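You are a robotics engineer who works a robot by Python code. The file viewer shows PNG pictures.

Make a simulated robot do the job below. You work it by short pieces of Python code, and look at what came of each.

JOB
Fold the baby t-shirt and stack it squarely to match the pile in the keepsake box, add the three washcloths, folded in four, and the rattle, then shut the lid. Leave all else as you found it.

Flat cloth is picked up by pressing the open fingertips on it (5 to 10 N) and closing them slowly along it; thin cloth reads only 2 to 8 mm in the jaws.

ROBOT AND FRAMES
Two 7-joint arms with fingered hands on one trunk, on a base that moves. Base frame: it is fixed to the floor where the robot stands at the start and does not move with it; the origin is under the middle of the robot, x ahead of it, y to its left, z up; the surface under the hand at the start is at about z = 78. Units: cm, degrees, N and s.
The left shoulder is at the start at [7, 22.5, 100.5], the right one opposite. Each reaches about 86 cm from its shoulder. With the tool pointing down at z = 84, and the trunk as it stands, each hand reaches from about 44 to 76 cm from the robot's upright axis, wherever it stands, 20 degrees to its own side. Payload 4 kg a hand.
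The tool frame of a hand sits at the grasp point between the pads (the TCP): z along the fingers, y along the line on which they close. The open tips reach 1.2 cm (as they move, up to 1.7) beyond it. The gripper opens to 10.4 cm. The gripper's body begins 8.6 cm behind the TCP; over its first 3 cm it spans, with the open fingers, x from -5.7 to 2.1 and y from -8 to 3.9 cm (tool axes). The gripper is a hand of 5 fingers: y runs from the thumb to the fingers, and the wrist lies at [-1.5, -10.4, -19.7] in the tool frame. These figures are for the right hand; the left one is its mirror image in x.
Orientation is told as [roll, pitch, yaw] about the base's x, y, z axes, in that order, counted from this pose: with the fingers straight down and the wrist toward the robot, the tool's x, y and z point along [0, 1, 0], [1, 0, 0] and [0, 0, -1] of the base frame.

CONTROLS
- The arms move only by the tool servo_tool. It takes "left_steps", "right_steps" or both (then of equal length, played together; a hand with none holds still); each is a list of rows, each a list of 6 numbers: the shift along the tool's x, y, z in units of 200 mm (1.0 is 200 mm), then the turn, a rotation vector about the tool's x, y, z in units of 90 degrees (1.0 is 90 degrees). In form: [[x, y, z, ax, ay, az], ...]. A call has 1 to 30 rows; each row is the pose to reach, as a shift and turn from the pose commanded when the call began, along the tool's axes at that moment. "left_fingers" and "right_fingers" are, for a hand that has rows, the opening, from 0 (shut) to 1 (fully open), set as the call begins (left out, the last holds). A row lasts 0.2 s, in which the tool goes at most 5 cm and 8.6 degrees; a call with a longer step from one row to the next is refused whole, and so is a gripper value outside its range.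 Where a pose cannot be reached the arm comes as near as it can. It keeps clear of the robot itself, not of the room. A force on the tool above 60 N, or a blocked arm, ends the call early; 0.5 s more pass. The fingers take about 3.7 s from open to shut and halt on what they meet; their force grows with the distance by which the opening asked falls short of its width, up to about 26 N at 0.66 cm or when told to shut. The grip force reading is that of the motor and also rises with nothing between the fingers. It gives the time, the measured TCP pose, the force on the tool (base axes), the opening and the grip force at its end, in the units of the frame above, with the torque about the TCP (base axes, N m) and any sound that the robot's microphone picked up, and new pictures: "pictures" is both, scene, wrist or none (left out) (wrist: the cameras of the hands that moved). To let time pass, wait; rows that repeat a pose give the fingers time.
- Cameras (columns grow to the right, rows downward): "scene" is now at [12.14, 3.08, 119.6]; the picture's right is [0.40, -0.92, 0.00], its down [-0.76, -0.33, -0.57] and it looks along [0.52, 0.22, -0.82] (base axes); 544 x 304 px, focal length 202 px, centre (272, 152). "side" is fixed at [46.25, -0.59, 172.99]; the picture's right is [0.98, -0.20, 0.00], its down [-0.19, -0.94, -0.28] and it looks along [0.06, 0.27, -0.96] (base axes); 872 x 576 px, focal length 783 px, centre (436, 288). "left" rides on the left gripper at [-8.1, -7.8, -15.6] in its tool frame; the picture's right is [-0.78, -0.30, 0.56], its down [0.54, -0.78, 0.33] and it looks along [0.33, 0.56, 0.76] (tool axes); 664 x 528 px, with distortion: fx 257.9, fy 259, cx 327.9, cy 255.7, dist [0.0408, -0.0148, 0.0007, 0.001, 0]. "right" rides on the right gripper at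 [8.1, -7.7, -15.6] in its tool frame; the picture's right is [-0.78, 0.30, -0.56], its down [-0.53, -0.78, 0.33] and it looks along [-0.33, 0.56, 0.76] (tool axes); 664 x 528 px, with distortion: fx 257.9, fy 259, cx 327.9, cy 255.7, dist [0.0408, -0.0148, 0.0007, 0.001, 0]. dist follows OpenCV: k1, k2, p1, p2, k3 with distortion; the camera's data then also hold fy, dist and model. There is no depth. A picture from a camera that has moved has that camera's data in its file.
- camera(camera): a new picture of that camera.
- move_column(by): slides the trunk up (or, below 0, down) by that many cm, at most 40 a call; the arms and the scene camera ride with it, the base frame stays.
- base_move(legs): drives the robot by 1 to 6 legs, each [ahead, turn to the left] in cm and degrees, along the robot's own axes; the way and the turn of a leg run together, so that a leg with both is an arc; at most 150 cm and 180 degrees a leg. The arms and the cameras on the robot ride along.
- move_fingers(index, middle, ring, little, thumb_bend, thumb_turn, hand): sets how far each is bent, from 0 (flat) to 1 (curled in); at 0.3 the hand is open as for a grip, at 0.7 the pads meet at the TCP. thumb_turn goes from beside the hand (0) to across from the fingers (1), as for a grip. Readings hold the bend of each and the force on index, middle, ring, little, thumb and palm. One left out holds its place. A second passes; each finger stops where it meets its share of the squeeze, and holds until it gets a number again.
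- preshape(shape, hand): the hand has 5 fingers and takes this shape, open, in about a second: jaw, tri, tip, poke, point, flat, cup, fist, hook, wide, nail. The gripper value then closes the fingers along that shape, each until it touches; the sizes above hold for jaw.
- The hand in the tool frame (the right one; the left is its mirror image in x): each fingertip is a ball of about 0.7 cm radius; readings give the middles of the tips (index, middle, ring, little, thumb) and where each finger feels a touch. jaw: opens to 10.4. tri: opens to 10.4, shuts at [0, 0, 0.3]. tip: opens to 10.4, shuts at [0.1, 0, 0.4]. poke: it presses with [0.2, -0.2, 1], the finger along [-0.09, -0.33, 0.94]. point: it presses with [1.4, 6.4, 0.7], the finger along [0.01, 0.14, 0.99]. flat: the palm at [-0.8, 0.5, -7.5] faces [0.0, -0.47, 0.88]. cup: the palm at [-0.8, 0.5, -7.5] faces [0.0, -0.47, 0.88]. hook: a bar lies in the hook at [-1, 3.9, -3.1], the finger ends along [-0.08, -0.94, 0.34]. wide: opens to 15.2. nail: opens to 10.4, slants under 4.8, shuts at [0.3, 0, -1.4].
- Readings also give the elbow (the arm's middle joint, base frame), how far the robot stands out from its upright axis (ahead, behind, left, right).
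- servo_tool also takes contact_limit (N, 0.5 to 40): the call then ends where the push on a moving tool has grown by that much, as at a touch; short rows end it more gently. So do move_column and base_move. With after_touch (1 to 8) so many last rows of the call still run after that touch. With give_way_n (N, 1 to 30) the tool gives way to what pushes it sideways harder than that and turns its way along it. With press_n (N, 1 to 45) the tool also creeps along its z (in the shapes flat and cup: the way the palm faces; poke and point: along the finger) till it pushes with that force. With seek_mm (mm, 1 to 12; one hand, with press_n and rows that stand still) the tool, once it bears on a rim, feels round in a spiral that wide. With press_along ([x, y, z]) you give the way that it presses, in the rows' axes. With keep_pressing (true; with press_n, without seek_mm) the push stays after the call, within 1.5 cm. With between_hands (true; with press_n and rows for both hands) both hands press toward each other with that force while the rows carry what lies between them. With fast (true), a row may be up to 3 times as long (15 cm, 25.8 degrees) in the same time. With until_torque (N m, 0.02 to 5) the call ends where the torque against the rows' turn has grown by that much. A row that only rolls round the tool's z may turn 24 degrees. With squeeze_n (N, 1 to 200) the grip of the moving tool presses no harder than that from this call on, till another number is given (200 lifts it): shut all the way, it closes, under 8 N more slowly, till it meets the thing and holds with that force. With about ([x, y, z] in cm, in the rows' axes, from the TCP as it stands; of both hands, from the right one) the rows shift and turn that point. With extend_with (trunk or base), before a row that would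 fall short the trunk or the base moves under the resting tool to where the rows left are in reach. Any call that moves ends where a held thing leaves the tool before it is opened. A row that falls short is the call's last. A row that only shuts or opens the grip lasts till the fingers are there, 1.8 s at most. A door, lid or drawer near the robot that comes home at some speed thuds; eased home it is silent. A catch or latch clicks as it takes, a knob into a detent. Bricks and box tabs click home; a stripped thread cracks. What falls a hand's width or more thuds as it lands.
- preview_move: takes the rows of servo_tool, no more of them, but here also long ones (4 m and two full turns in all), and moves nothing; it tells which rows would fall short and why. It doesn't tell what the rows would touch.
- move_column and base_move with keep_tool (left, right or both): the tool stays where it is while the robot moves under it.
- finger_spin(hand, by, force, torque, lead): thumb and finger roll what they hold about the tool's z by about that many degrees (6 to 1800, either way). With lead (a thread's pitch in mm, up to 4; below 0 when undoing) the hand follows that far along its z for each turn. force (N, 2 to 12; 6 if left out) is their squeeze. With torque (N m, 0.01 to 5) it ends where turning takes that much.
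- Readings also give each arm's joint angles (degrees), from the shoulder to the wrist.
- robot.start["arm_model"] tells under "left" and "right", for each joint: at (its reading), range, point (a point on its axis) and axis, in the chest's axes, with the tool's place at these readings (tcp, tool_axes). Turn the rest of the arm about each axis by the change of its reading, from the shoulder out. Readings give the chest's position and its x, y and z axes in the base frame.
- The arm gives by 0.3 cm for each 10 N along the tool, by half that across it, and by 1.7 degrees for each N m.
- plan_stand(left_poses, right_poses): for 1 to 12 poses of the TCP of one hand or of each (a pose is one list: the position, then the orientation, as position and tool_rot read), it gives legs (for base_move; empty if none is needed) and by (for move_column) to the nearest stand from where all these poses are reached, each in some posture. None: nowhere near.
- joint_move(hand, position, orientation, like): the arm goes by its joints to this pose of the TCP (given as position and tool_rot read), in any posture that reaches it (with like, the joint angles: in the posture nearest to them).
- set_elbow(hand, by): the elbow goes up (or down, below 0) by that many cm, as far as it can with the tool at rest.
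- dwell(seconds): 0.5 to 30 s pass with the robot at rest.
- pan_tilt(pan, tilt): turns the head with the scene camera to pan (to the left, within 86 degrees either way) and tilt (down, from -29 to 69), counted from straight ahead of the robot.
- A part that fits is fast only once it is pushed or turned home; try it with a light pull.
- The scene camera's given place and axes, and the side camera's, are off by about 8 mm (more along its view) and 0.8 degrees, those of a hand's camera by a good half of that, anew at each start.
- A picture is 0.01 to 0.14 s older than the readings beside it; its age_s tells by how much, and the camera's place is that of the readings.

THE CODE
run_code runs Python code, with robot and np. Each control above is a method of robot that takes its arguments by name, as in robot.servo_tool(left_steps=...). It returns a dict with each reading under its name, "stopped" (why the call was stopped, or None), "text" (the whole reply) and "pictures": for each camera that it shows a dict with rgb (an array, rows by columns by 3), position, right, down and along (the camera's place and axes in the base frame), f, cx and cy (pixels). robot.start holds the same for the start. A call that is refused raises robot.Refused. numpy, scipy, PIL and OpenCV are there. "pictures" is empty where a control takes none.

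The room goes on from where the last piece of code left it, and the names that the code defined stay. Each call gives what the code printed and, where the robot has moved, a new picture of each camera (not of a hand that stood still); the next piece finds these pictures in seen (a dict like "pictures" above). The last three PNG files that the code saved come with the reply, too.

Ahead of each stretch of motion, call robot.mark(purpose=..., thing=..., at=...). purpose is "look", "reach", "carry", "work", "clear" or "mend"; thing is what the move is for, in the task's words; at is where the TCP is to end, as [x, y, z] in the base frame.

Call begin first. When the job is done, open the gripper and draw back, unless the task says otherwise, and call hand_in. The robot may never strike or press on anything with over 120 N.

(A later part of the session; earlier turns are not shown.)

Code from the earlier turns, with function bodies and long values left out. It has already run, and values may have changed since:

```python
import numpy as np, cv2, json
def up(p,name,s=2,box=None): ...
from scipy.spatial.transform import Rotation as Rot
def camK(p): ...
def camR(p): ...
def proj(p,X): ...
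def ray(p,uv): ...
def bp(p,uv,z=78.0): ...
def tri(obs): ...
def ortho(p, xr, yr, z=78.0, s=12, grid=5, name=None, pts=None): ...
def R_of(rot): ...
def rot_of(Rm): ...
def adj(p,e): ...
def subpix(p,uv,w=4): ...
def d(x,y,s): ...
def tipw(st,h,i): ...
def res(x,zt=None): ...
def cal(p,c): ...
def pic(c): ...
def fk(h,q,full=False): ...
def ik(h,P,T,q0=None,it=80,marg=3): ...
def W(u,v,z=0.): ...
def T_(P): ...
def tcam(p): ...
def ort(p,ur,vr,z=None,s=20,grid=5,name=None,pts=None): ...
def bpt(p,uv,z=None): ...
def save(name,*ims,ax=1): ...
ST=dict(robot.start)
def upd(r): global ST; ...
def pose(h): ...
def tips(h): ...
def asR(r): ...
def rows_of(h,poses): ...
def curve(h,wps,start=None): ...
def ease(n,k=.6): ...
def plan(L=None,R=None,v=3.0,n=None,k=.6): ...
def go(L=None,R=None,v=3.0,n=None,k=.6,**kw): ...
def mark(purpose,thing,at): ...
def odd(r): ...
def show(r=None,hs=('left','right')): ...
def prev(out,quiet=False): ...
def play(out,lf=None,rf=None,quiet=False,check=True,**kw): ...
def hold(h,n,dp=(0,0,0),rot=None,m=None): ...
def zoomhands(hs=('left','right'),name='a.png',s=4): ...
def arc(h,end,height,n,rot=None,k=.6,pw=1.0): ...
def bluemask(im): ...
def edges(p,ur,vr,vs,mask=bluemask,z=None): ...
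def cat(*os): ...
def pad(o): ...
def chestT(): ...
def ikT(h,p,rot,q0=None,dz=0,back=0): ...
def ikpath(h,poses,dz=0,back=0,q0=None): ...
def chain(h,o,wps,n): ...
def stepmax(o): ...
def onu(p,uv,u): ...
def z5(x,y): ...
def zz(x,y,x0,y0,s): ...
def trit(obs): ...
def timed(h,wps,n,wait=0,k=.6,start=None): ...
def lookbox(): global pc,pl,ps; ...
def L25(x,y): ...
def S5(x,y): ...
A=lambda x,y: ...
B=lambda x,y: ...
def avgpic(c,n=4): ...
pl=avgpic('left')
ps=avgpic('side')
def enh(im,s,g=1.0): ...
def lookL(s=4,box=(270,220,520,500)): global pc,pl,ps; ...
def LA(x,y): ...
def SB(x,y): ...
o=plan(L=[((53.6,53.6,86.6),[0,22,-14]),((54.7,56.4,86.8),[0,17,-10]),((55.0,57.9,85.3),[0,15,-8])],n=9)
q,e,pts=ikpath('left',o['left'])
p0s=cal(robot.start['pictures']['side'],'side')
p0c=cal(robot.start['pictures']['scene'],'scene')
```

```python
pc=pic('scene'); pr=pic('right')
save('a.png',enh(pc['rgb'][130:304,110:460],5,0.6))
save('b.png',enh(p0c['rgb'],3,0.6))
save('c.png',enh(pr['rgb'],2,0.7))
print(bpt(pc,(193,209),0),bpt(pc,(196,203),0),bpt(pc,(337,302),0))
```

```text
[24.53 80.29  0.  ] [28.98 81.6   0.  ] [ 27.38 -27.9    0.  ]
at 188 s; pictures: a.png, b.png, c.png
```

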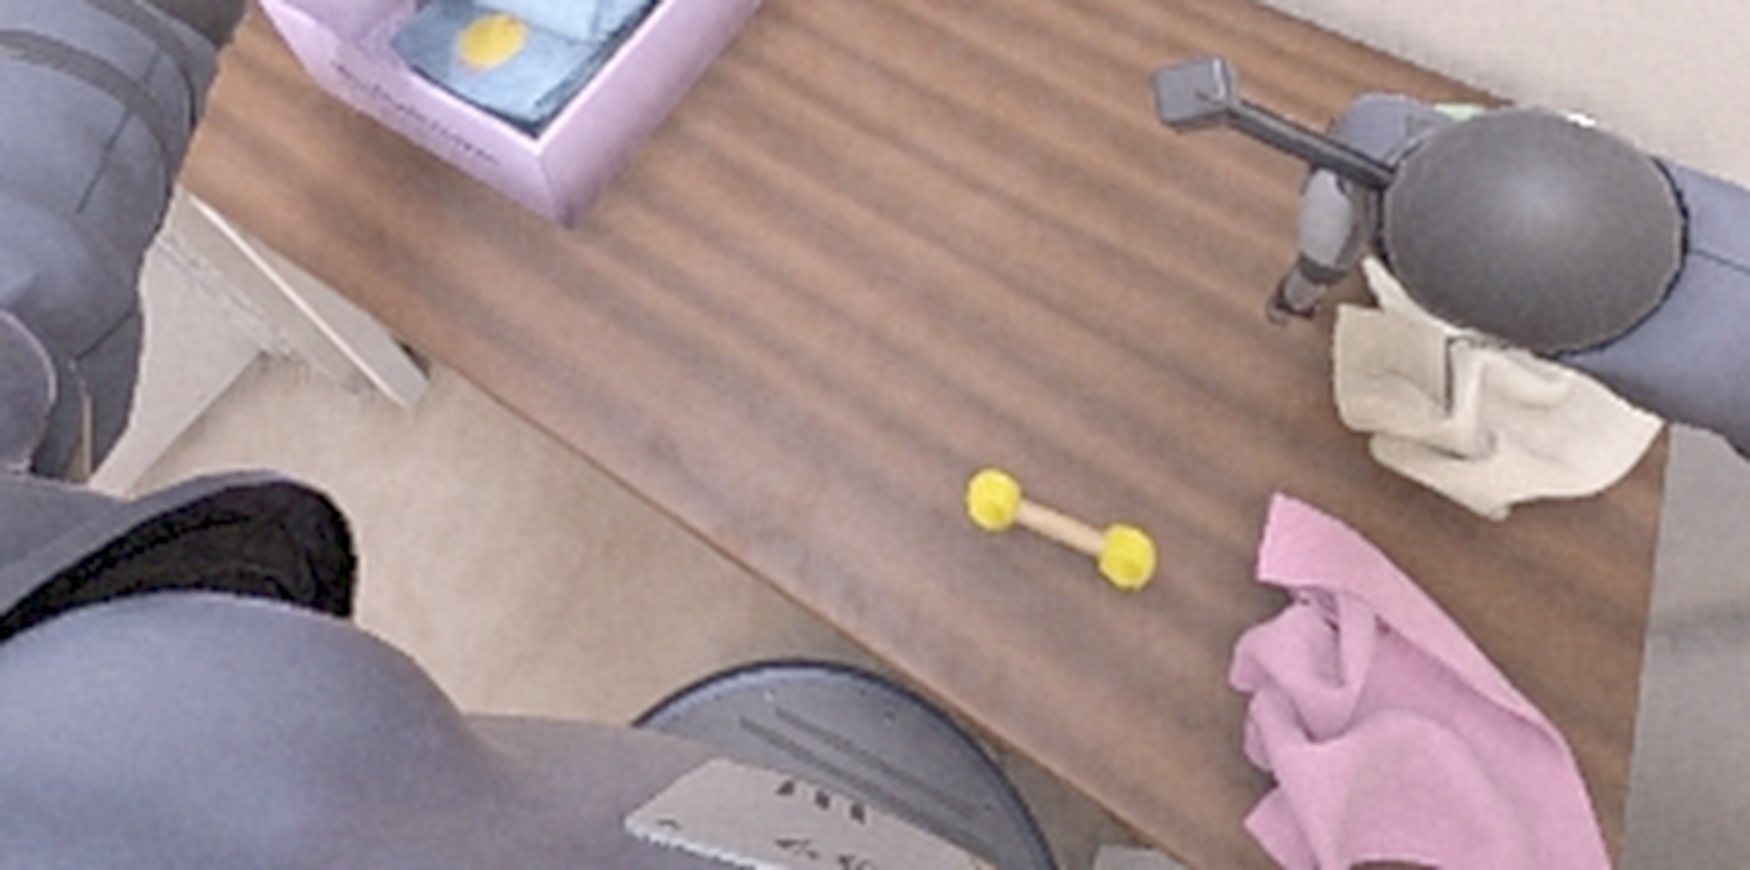

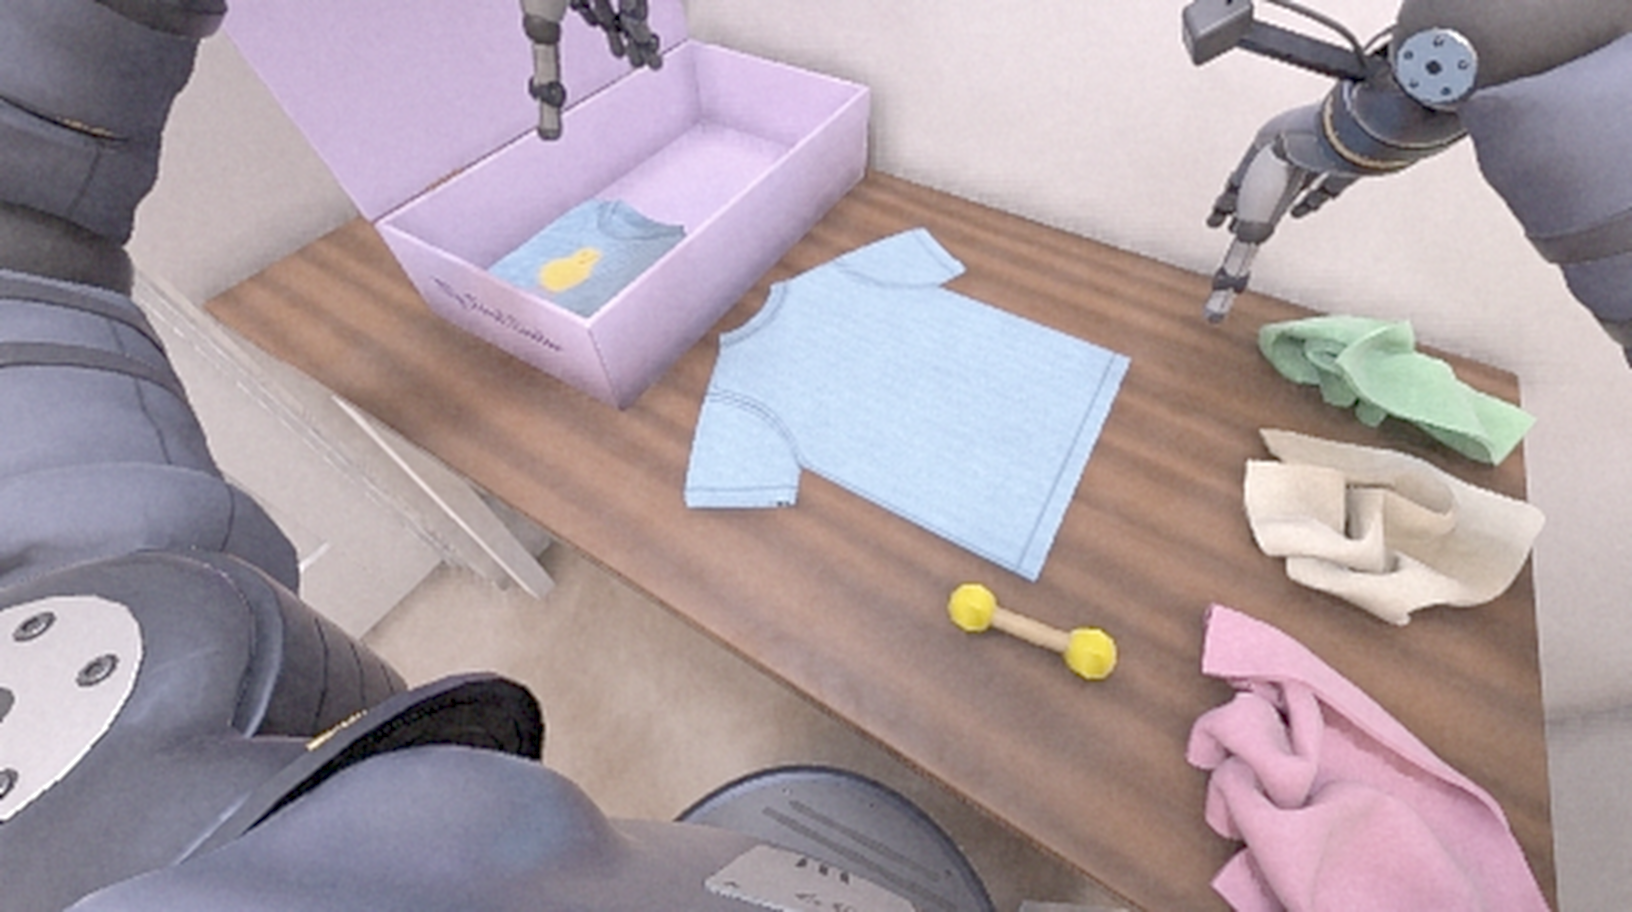

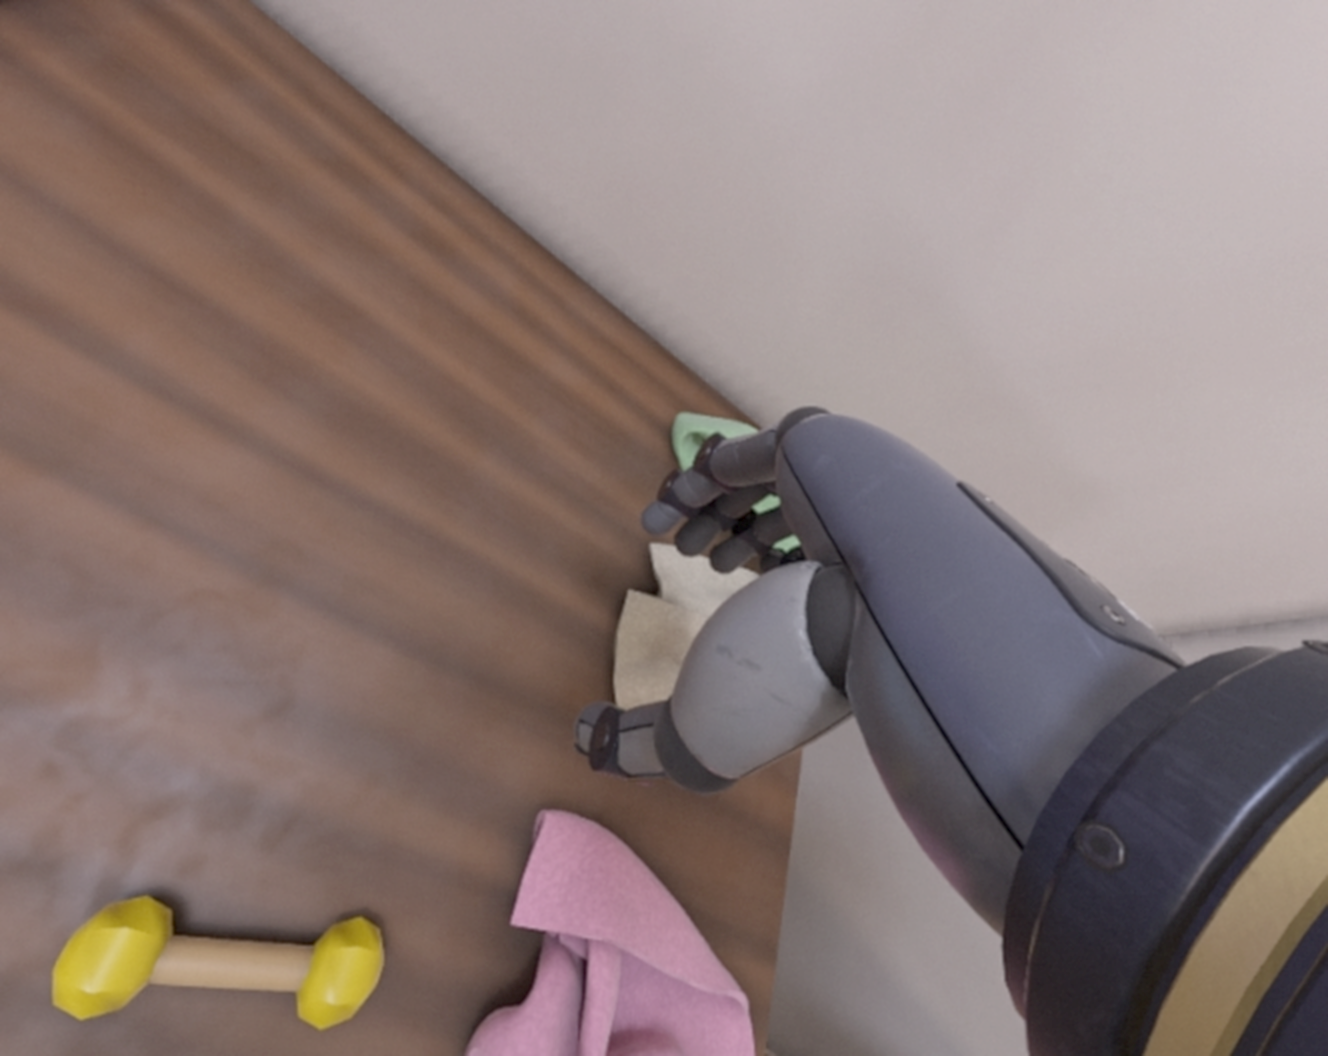

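```python
print(bpt(pc,(329.4,299),0),bpt(pc,(328.5,303.5),0),bpt(pc,(342.6,301),0))
def ikS(h,p,rot,stand,q0=None):
    u_,v_,th,zc=stand; Az=Rot.from_euler('z',th,degrees=True).as_matrix(); c=np.array([u_,v_,zc])
    q,e,pts=ik(h,Az.T@(np.array(p,float)-c),Az.T@asR(rot),q0=ST[h+'_joint angles'] if q0 is None else q0,it=300)
    return q,e,pts@Az.T+c
def arcpos(d,turn,th0=7.55,p=(0,0)):
    t=np.radians(turn); ch=d*np.sin(t/2)/(t/2) if abs(t)>1e-6 else d; a=np.radians(th0+turn/2)
    return (p[0]+ch*np.cos(a),p[1]+ch*np.sin(a),th0+turn)
for d_,tn in [(7,20),(8,20),(8,23)]:
    st=arcpos(d_,tn)+(122.4,); print(np.round(st,1))
    for h,p,rot in [('left',(55,57.9,85.3),[0,15,-8]),('left',(57,58.2,85),[0,5,0]),('right',(56.8,49.8,84.5),[0,-20,60]),('right',(57,46.3,85),[0,-4,55]),('right',(45,52.3,83.5),[0,0,90]),('right',(39,52.3,83.5),[0,0,90])]:
        q,e,pts=ikS(h,p,rot,st); print(h,p,q.round(0),round(e,2),'elbow',pts[3].round(0),'wrist',pts[5].round(0))
```

```text
[ 26.43 -23.7    0.  ] [ 24.23 -24.05   0.  ] [ 29.47 -30.45   0.  ]
[  6.6   2.1  27.6 122.4]
left (55, 57.9, 85.3) [ 60.  22. -41.  42.  56. -71. -30.] 0.01 elbow [ 22.  48. 108.] wrist [ 50.  60. 107.]
left (57, 58.2, 85) [ 54.  25. -38.  50.  55. -62. -21.] 0.01 elbow [ 19.  48. 106.] wrist [ 48.  60. 106.]
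right (56.8, 49.8, 84.5) [ 65.  -9. -94.  46.  22. -29.  62.] 0.04 elbow [ 46.   5. 109.] wrist [50. 35. 99.]
right (57, 46.3, 85) [ 68. -10. -88.  45.  44. -45.  42.] 0.03 elbow [ 46.   6. 110.] wrist [ 51.  36. 104.]
right (45, 52.3, 83.5) [ 67. -20. -90.  36.  74. -38.  -6.] 1.52 elbow [ 42.  10. 110.] wrist [ 46.  40. 103.]
right (39, 52.3, 83.5) [ 64. -20. -90.  45.  61. -41.   8.] 1.28 elbow [ 41.  10. 109.] wrist [ 41.  40. 103.]
[  7.6   2.4  27.6 122.4]
left (55, 57.9, 85.3) [ 58.  24. -41.  47.  56. -72. -28.] 0.01 elbow [ 21.  49. 107.] wrist [ 50.  60. 107.]
left (57, 58.2, 85) [ 52.  26. -38.  54.  55. -63. -20.] 0.01 elbow [ 19.  49. 105.] wrist [ 48.  60. 106.]
right (56.8, 49.8, 84.5) [ 65.  -8. -94.  49.  20. -31.  64.] 0.02 elbow [ 47.   5. 109.] wrist [50. 35. 99.]
right (57, 46.3, 85) [ 68.  -8. -88.  49.  42. -46.  45.] 0.02 elbow [ 48.   6. 110.] wrist [ 51.  36. 104.]
right (45, 52.3, 83.5) [ 67. -20. -90.  37.  72. -39.  -4.] 1.21 elbow [ 43.  10. 110.] wrist [ 46.  40. 103.]
right (39, 52.3, 83.5) [ 64. -20. -90.  47.  60. -42.  10.] 1.08 elbow [ 42.  10. 109.] wrist [ 41.  40. 103.]
[  7.5   2.6  30.6 122.4]
left (55, 57.9, 85.3) [ 61.  19. -42.  42.  55. -71. -30.] 0.03 elbow [ 22.  48. 108.] wrist [ 50.  60. 107.]
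left (57, 58.2, 85) [ 55.  22. -39.  49.  54. -62. -21.] 0.02 elbow [ 19.  48. 106.] wrist [ 48.  60. 106.]
right (56.8, 49.8, 84.5) [ 65.  -3. -93.  55.  17. -34.  66.] 0.04 elbow [ 49.   5. 108.] wrist [50. 35. 99.]
right (57, 46.3, 85) [ 68.  -3. -88.  55.  40. -48.  49.] 0.05 elbow [ 49.   5. 110.] wrist [ 51.  36. 104.]
right (45, 52.3, 83.5) [ 68. -19. -91.  36.  75. -40.  -4.] 0.02 elbow [ 43.  12. 111.] wrist [ 46.  42. 103.]
right (39, 52.3, 83.5) [ 67. -18. -95.  47.  65. -41.  13.] 0.01 elbow [ 43.  12. 110.] wrist [ 40.  42. 103.]
at 188 s; pictures: none, as the robot has not moved
```

```python
mark('reach','baby t-shirt',(51,17,95.8))
r=upd(robot.base_move(legs=[[8,23]],keep_tool='left'))
show(r)
print(ST['robot x, y, heading'],T_(np.array(ST['chest position'])),ST['left_joint angles'],T_(np.array(ST['left_elbow'])))
lookL(box=(270,190,600,528))
```

```text
t 194.5 stopped: stopped in leg 1: the robot was blocked (the scanner: something stands in the base's way); the commanded pose is now the measured one {'stops so far': 1, 'stopped in leg 1': "the robot was blocked (the scanner: something stands in the base's way); the commanded pose is now the measured one"}
  left [55.32 57.59 85.33] [ 0.1  15.   -8.05] F [ 0.68  4.02 -0.7 ] w 0.0 gf 12.1 [0.0, 0.0, 0.1, 0.1, 0.0, 0.0]
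  right [51.32 14.15 95.86] [ 0.3   0.2  20.05] F [ 0.68  0.19 -0.6 ] w 6.41 gf 0.0 [0.0, 0.0, 0.1, 0.0, 0.1, 0.0]
[6.87, 1.38, 20.1] [  6.7    2.12 122.56] [59.4, 21.3, -39.3, 42.1, 54.2, -71.7, -30.1] [ 22.02  47.71 108.  ]
at 195 s; pictures: scene, right, left, side, a.png, b.png
```

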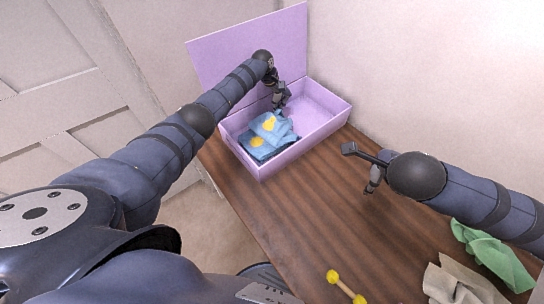

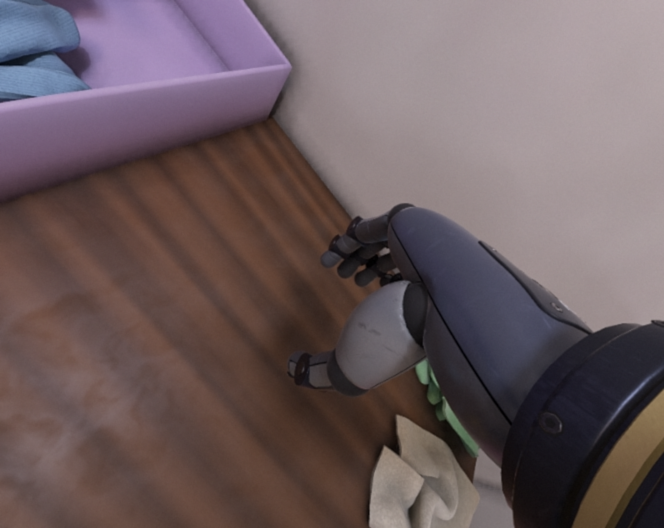

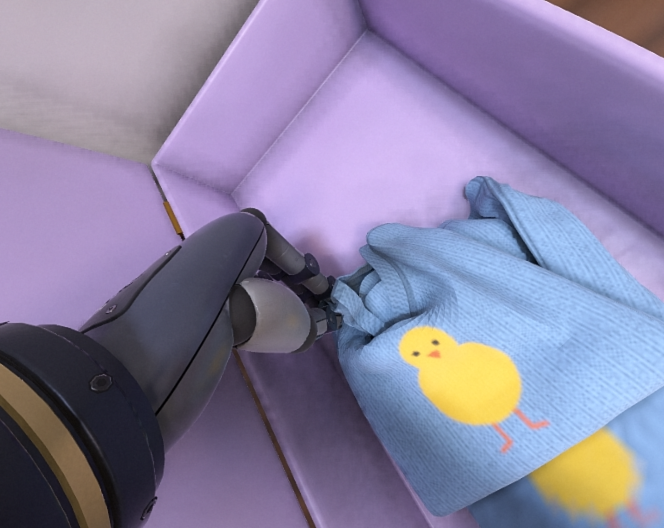

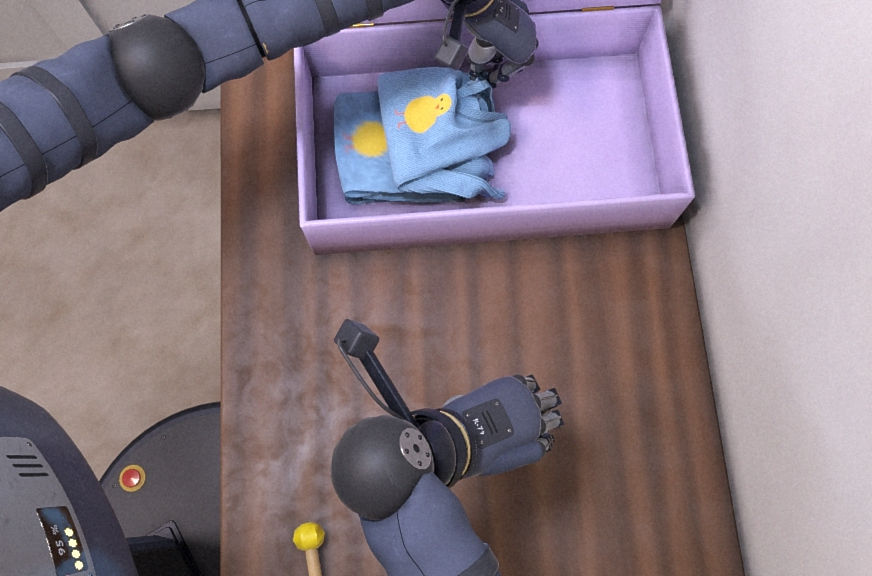

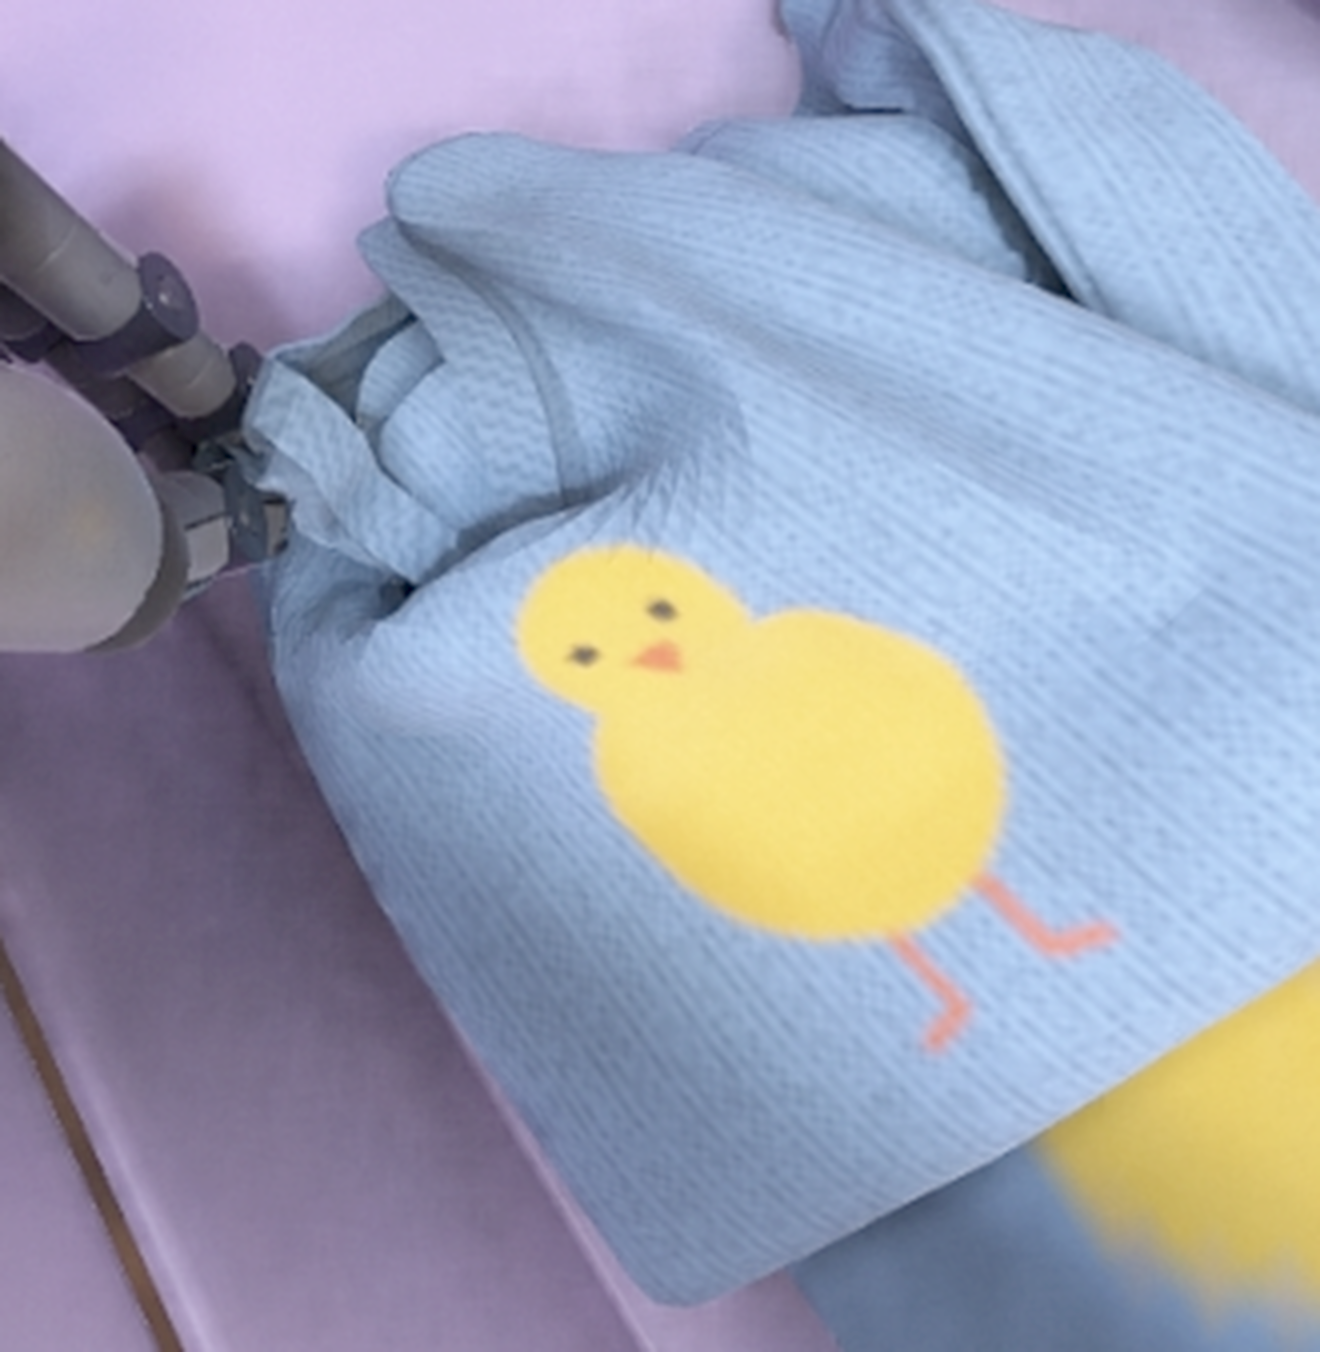

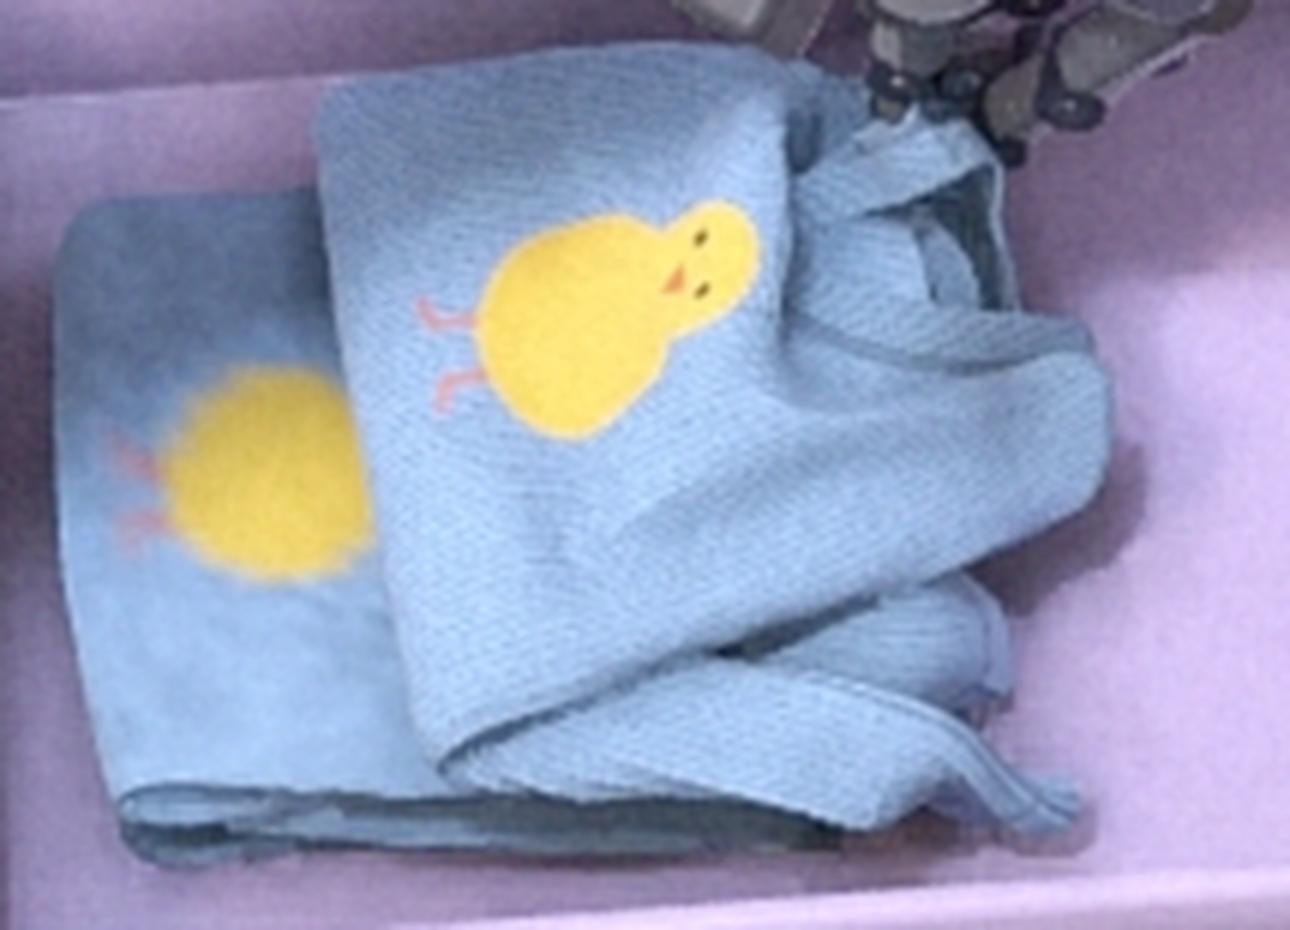

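```python
print(tips('left'),ST['left_fingertips'],ST['left_bend'])
pr=pic('right')
def LA(x,y): return (pl,zz(x,y,270,190,4))
def SB(x,y): return (ps,zz(x,y,325,60,6))
for nm,a,b in [('rband tip',(358,240),(1085,325)),('rtip',(392,195),(1085,360)),('rout',(490,132),(1095,495)),('redge',(720,160),(940,570)),('lband',(272,355),(998,165)),
               ('beak',(658,658),(675,283)),('lfold',(680,1303),(325,90)),('foot',(935,1050),(420,302)),('hem',(700,130),(965,578))]:
    print(nm,trit([LA(*a),SB(*b)]))
save('a.png',enh(pr['rgb'][0:130,0:200],7,0.7))
save('b.png',enh(pc['rgb'][95:175,225:325],12,0.8))
```

```text
[[55.41 57.04 84.86]
 [55.64 58.65 84.66]
 [55.69 60.27 85.23]
 [56.34 61.63 86.5 ]
 [54.51 58.14 85.2 ]] [[-0.53, 0.28, 0.41], [1.09, 0.33, 0.61], [2.71, 0.01, 0.11], [4.15, 0.12, -1.24], [0.43, -0.82, 0.36]] [0.69, 0.7, 0.72, 0.72, 0.7, 1.0]
rband tip (array([58.08, 54.11, 82.35]), [[-1.4, -0.4], [-0.7, 0.6]])
rtip (array([57.91, 52.81, 83.33]), [[-0.8, -0.2], [-0.4, 0.3]])
rout (array([58.14, 50.67, 81.42]), [[0.3, 0.2], [0.2, -0.1]])
redge (array([54.44, 48.18, 83.45]), [[-0.2, -0.2], [-0.1, 0.0]])
lband (array([56.11, 55.71, 86.39]), [[-1.9, -0.3], [-0.7, 0.8]])
beak (array([49.25, 53.38, 86.89]), [[-0.4, -1.6], [-0.6, -0.3]])
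lfold (array([42.41, 59.22, 85.12]), [[-2.0, 2.9], [0.4, 1.4]])
foot (array([44.07, 53.85, 85.98]), [[0.0, -0.6], [-0.1, -0.2]])
hem (array([55.01, 48.05, 83.31]), [[0.5, 0.3], [0.3, -0.1]])
at 195 s; pictures: a.png, b.png
```

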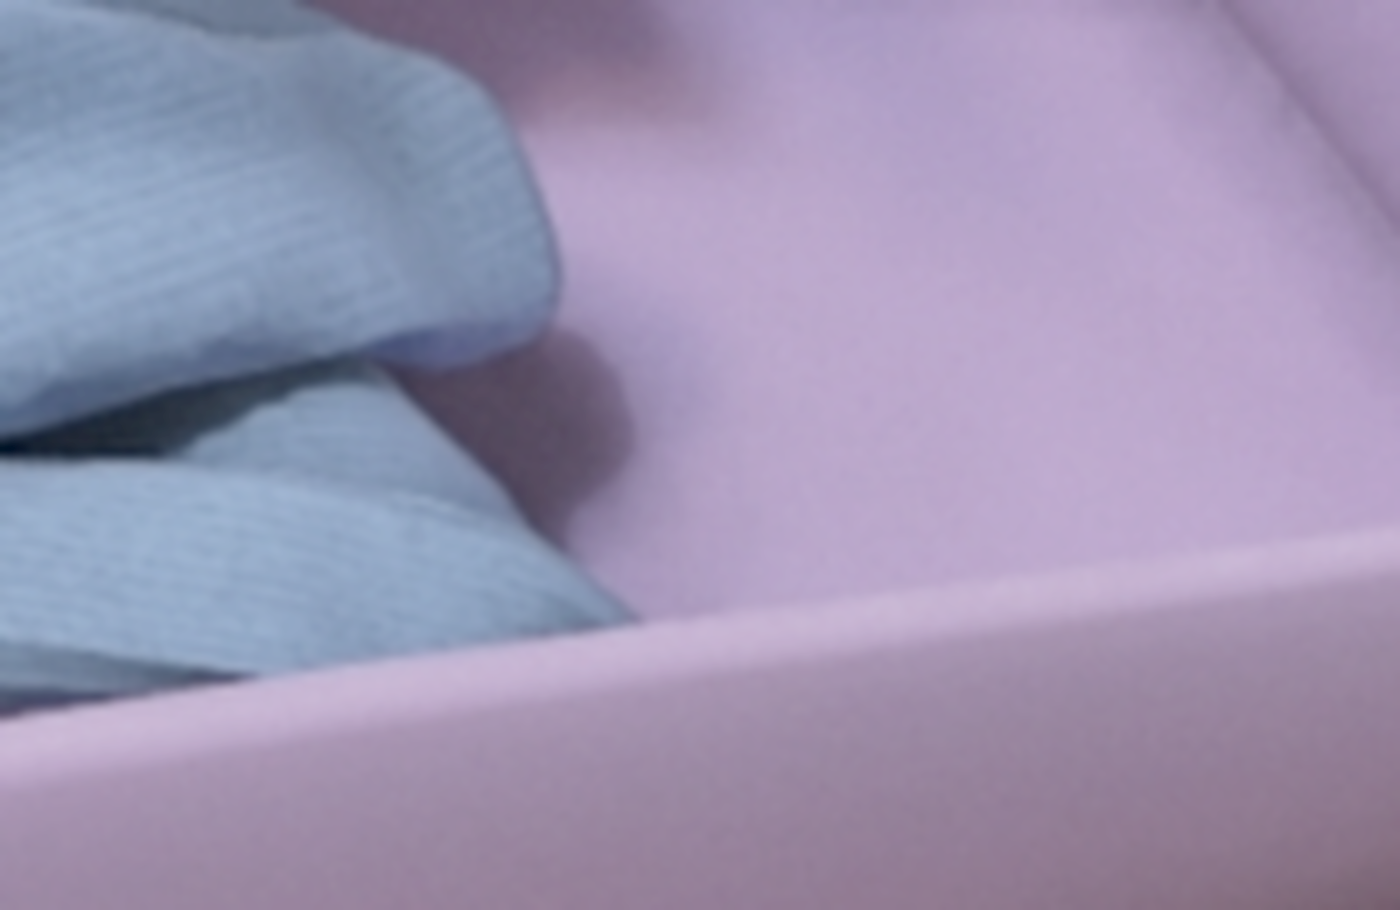

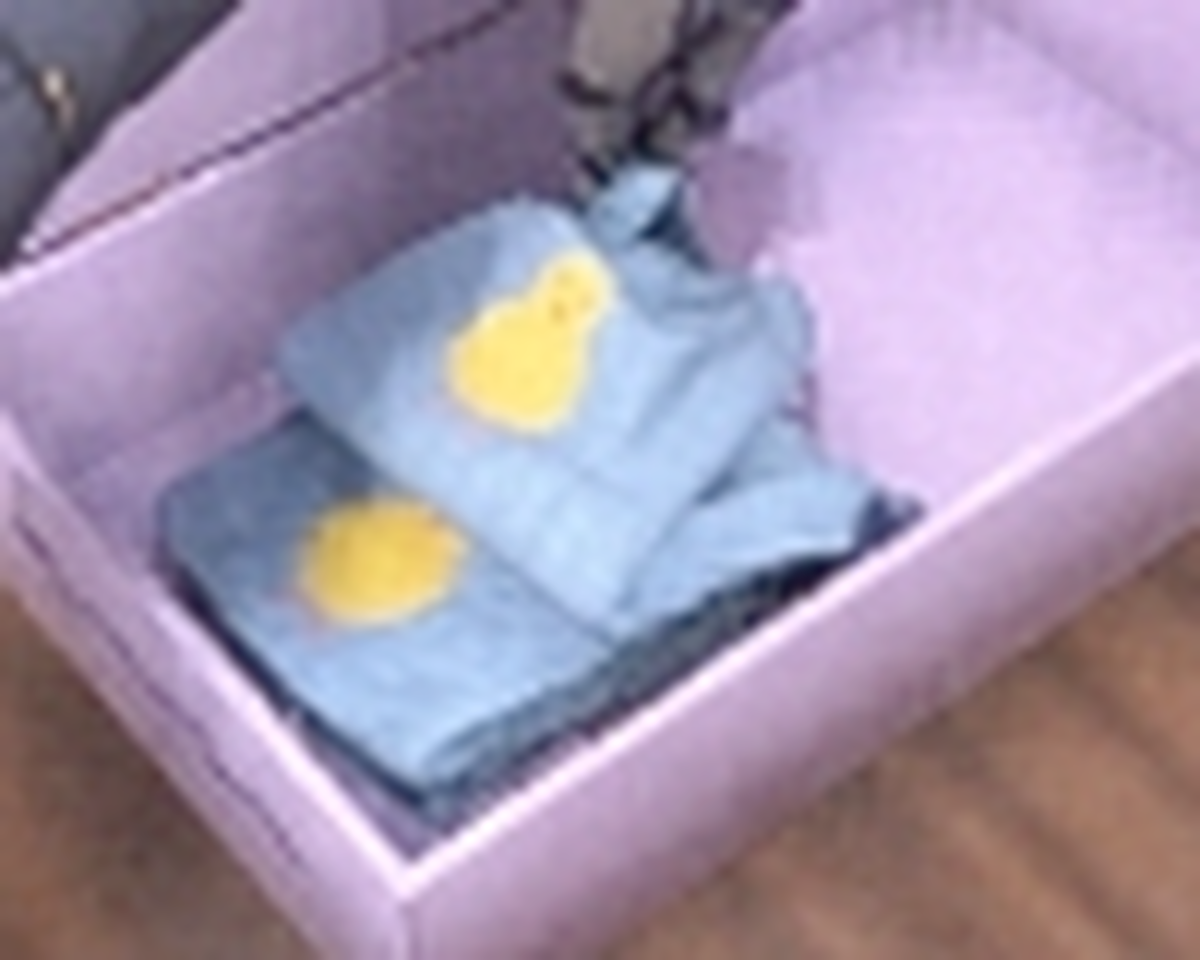

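```python
wp=[((54.5,36,95.5),[0,-8,58]),((56.8,47.5,91.5),[0,-15,76]),((57.1,50.0,87.5),[0,-17,80])]
o=plan(R=wp,v=3.8); print(len(o['right'])); prev(o)
o2=plan(R=wp+[((57.1,50.5,82.9),[0,-17,80])],v=3.8); prev(o2)
q,e,pts=ikpath('right',o2['right']); print(q.round(0),e); print(pts.round(1))
```

```text
11
every row is in reach
every row is in reach
[ 63. -17. -77.  21.  90. -22. -35.] 0.044523885337199504
[[ 20.1  -8.4 122.6]
 [ 23.3 -14.6 122.6]
 [ 29.4  -8.1 118.2]
 [ 42.6   8.4 108.7]
 [ 47.8  16.2 104.9]
 [ 55.8  34.7  98.7]
 [ 56.6  39.1  95.5]]
at 195 s; pictures: scene, side
```

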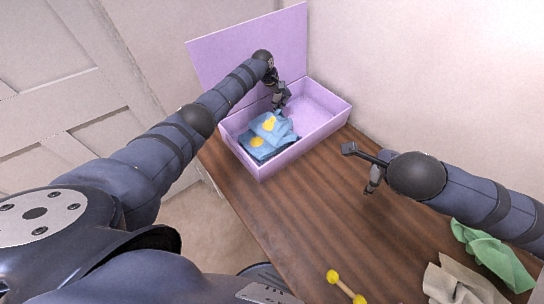

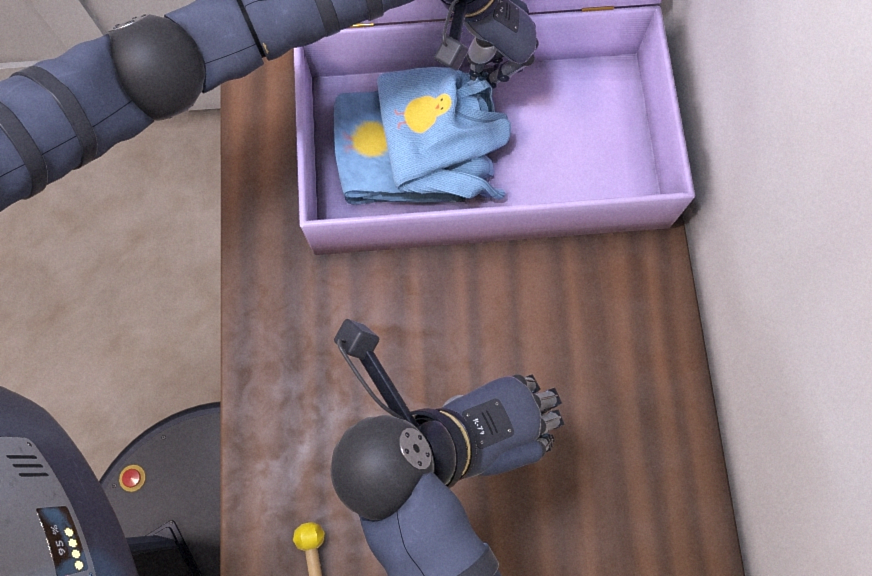

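```python
mark('reach','baby t-shirt',(57.1,50.0,87.0))
wp=[((54.5,36,95.5),[0,-8,56]),((56.8,47.3,91.3),[0,-15,72]),((57.1,49.8,87.0),[0,-17,76])]
o=plan(R=wp,n=12); o['left']=hold('left',len(o['right']))
r=play(o,lf=0,rf=0.37)
print(tips('right')); print(tips('left')); print(ST['right_joint angles'])
def look2(bl=(270,190,600,528),br=(130,170,460,508),s=3):
    global pl,pr,ps,pc
    pl=pic('left');pr=pic('right');ps=pic('side');pc=pic('scene')
    save('a.png',enh(pr['rgb'][br[1]:br[3],br[0]:br[2]],s,0.7))
    save('b.png',enh(pl['rgb'][bl[1]:bl[3],bl[0]:bl[2]],s,0.7))
    save('c.png',enh(ps['rgb'][40:240,310:580],5,0.8))
look2()
```

```text
t 197.3 stopped: None {'stops so far': 1}
  right [57.1  49.83 86.98] [  0.1  -17.    75.65] F [ 0.62  1.39 -1.3 ] w 3.77 gf 0.0 [0.1, 0.0, 0.0, 0.0, 0.0, 0.1]
  left [55.32 57.63 85.3 ] [ 0.1  15.   -8.05] F [ 0.21  4.47 -0.1 ] w 0.0 gf 11.5 [0.1, 0.0, 0.0, 0.0, 0.1, 0.0]
[[57.11 52.44 87.36]
 [58.74 52.11 87.35]
 [60.37 51.66 87.83]
 [61.83 51.18 88.97]
 [56.45 47.41 85.91]]
[[55.41 57.08 84.83]
 [55.63 58.69 84.63]
 [55.68 60.31 85.2 ]
 [56.33 61.67 86.47]
 [54.5  58.18 85.17]]
[67.2, -7.7, -86.4, 41.9, 64.0, -23.7, 7.1]
at 197 s; pictures: scene, right, side, a.png, b.png, c.png
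```

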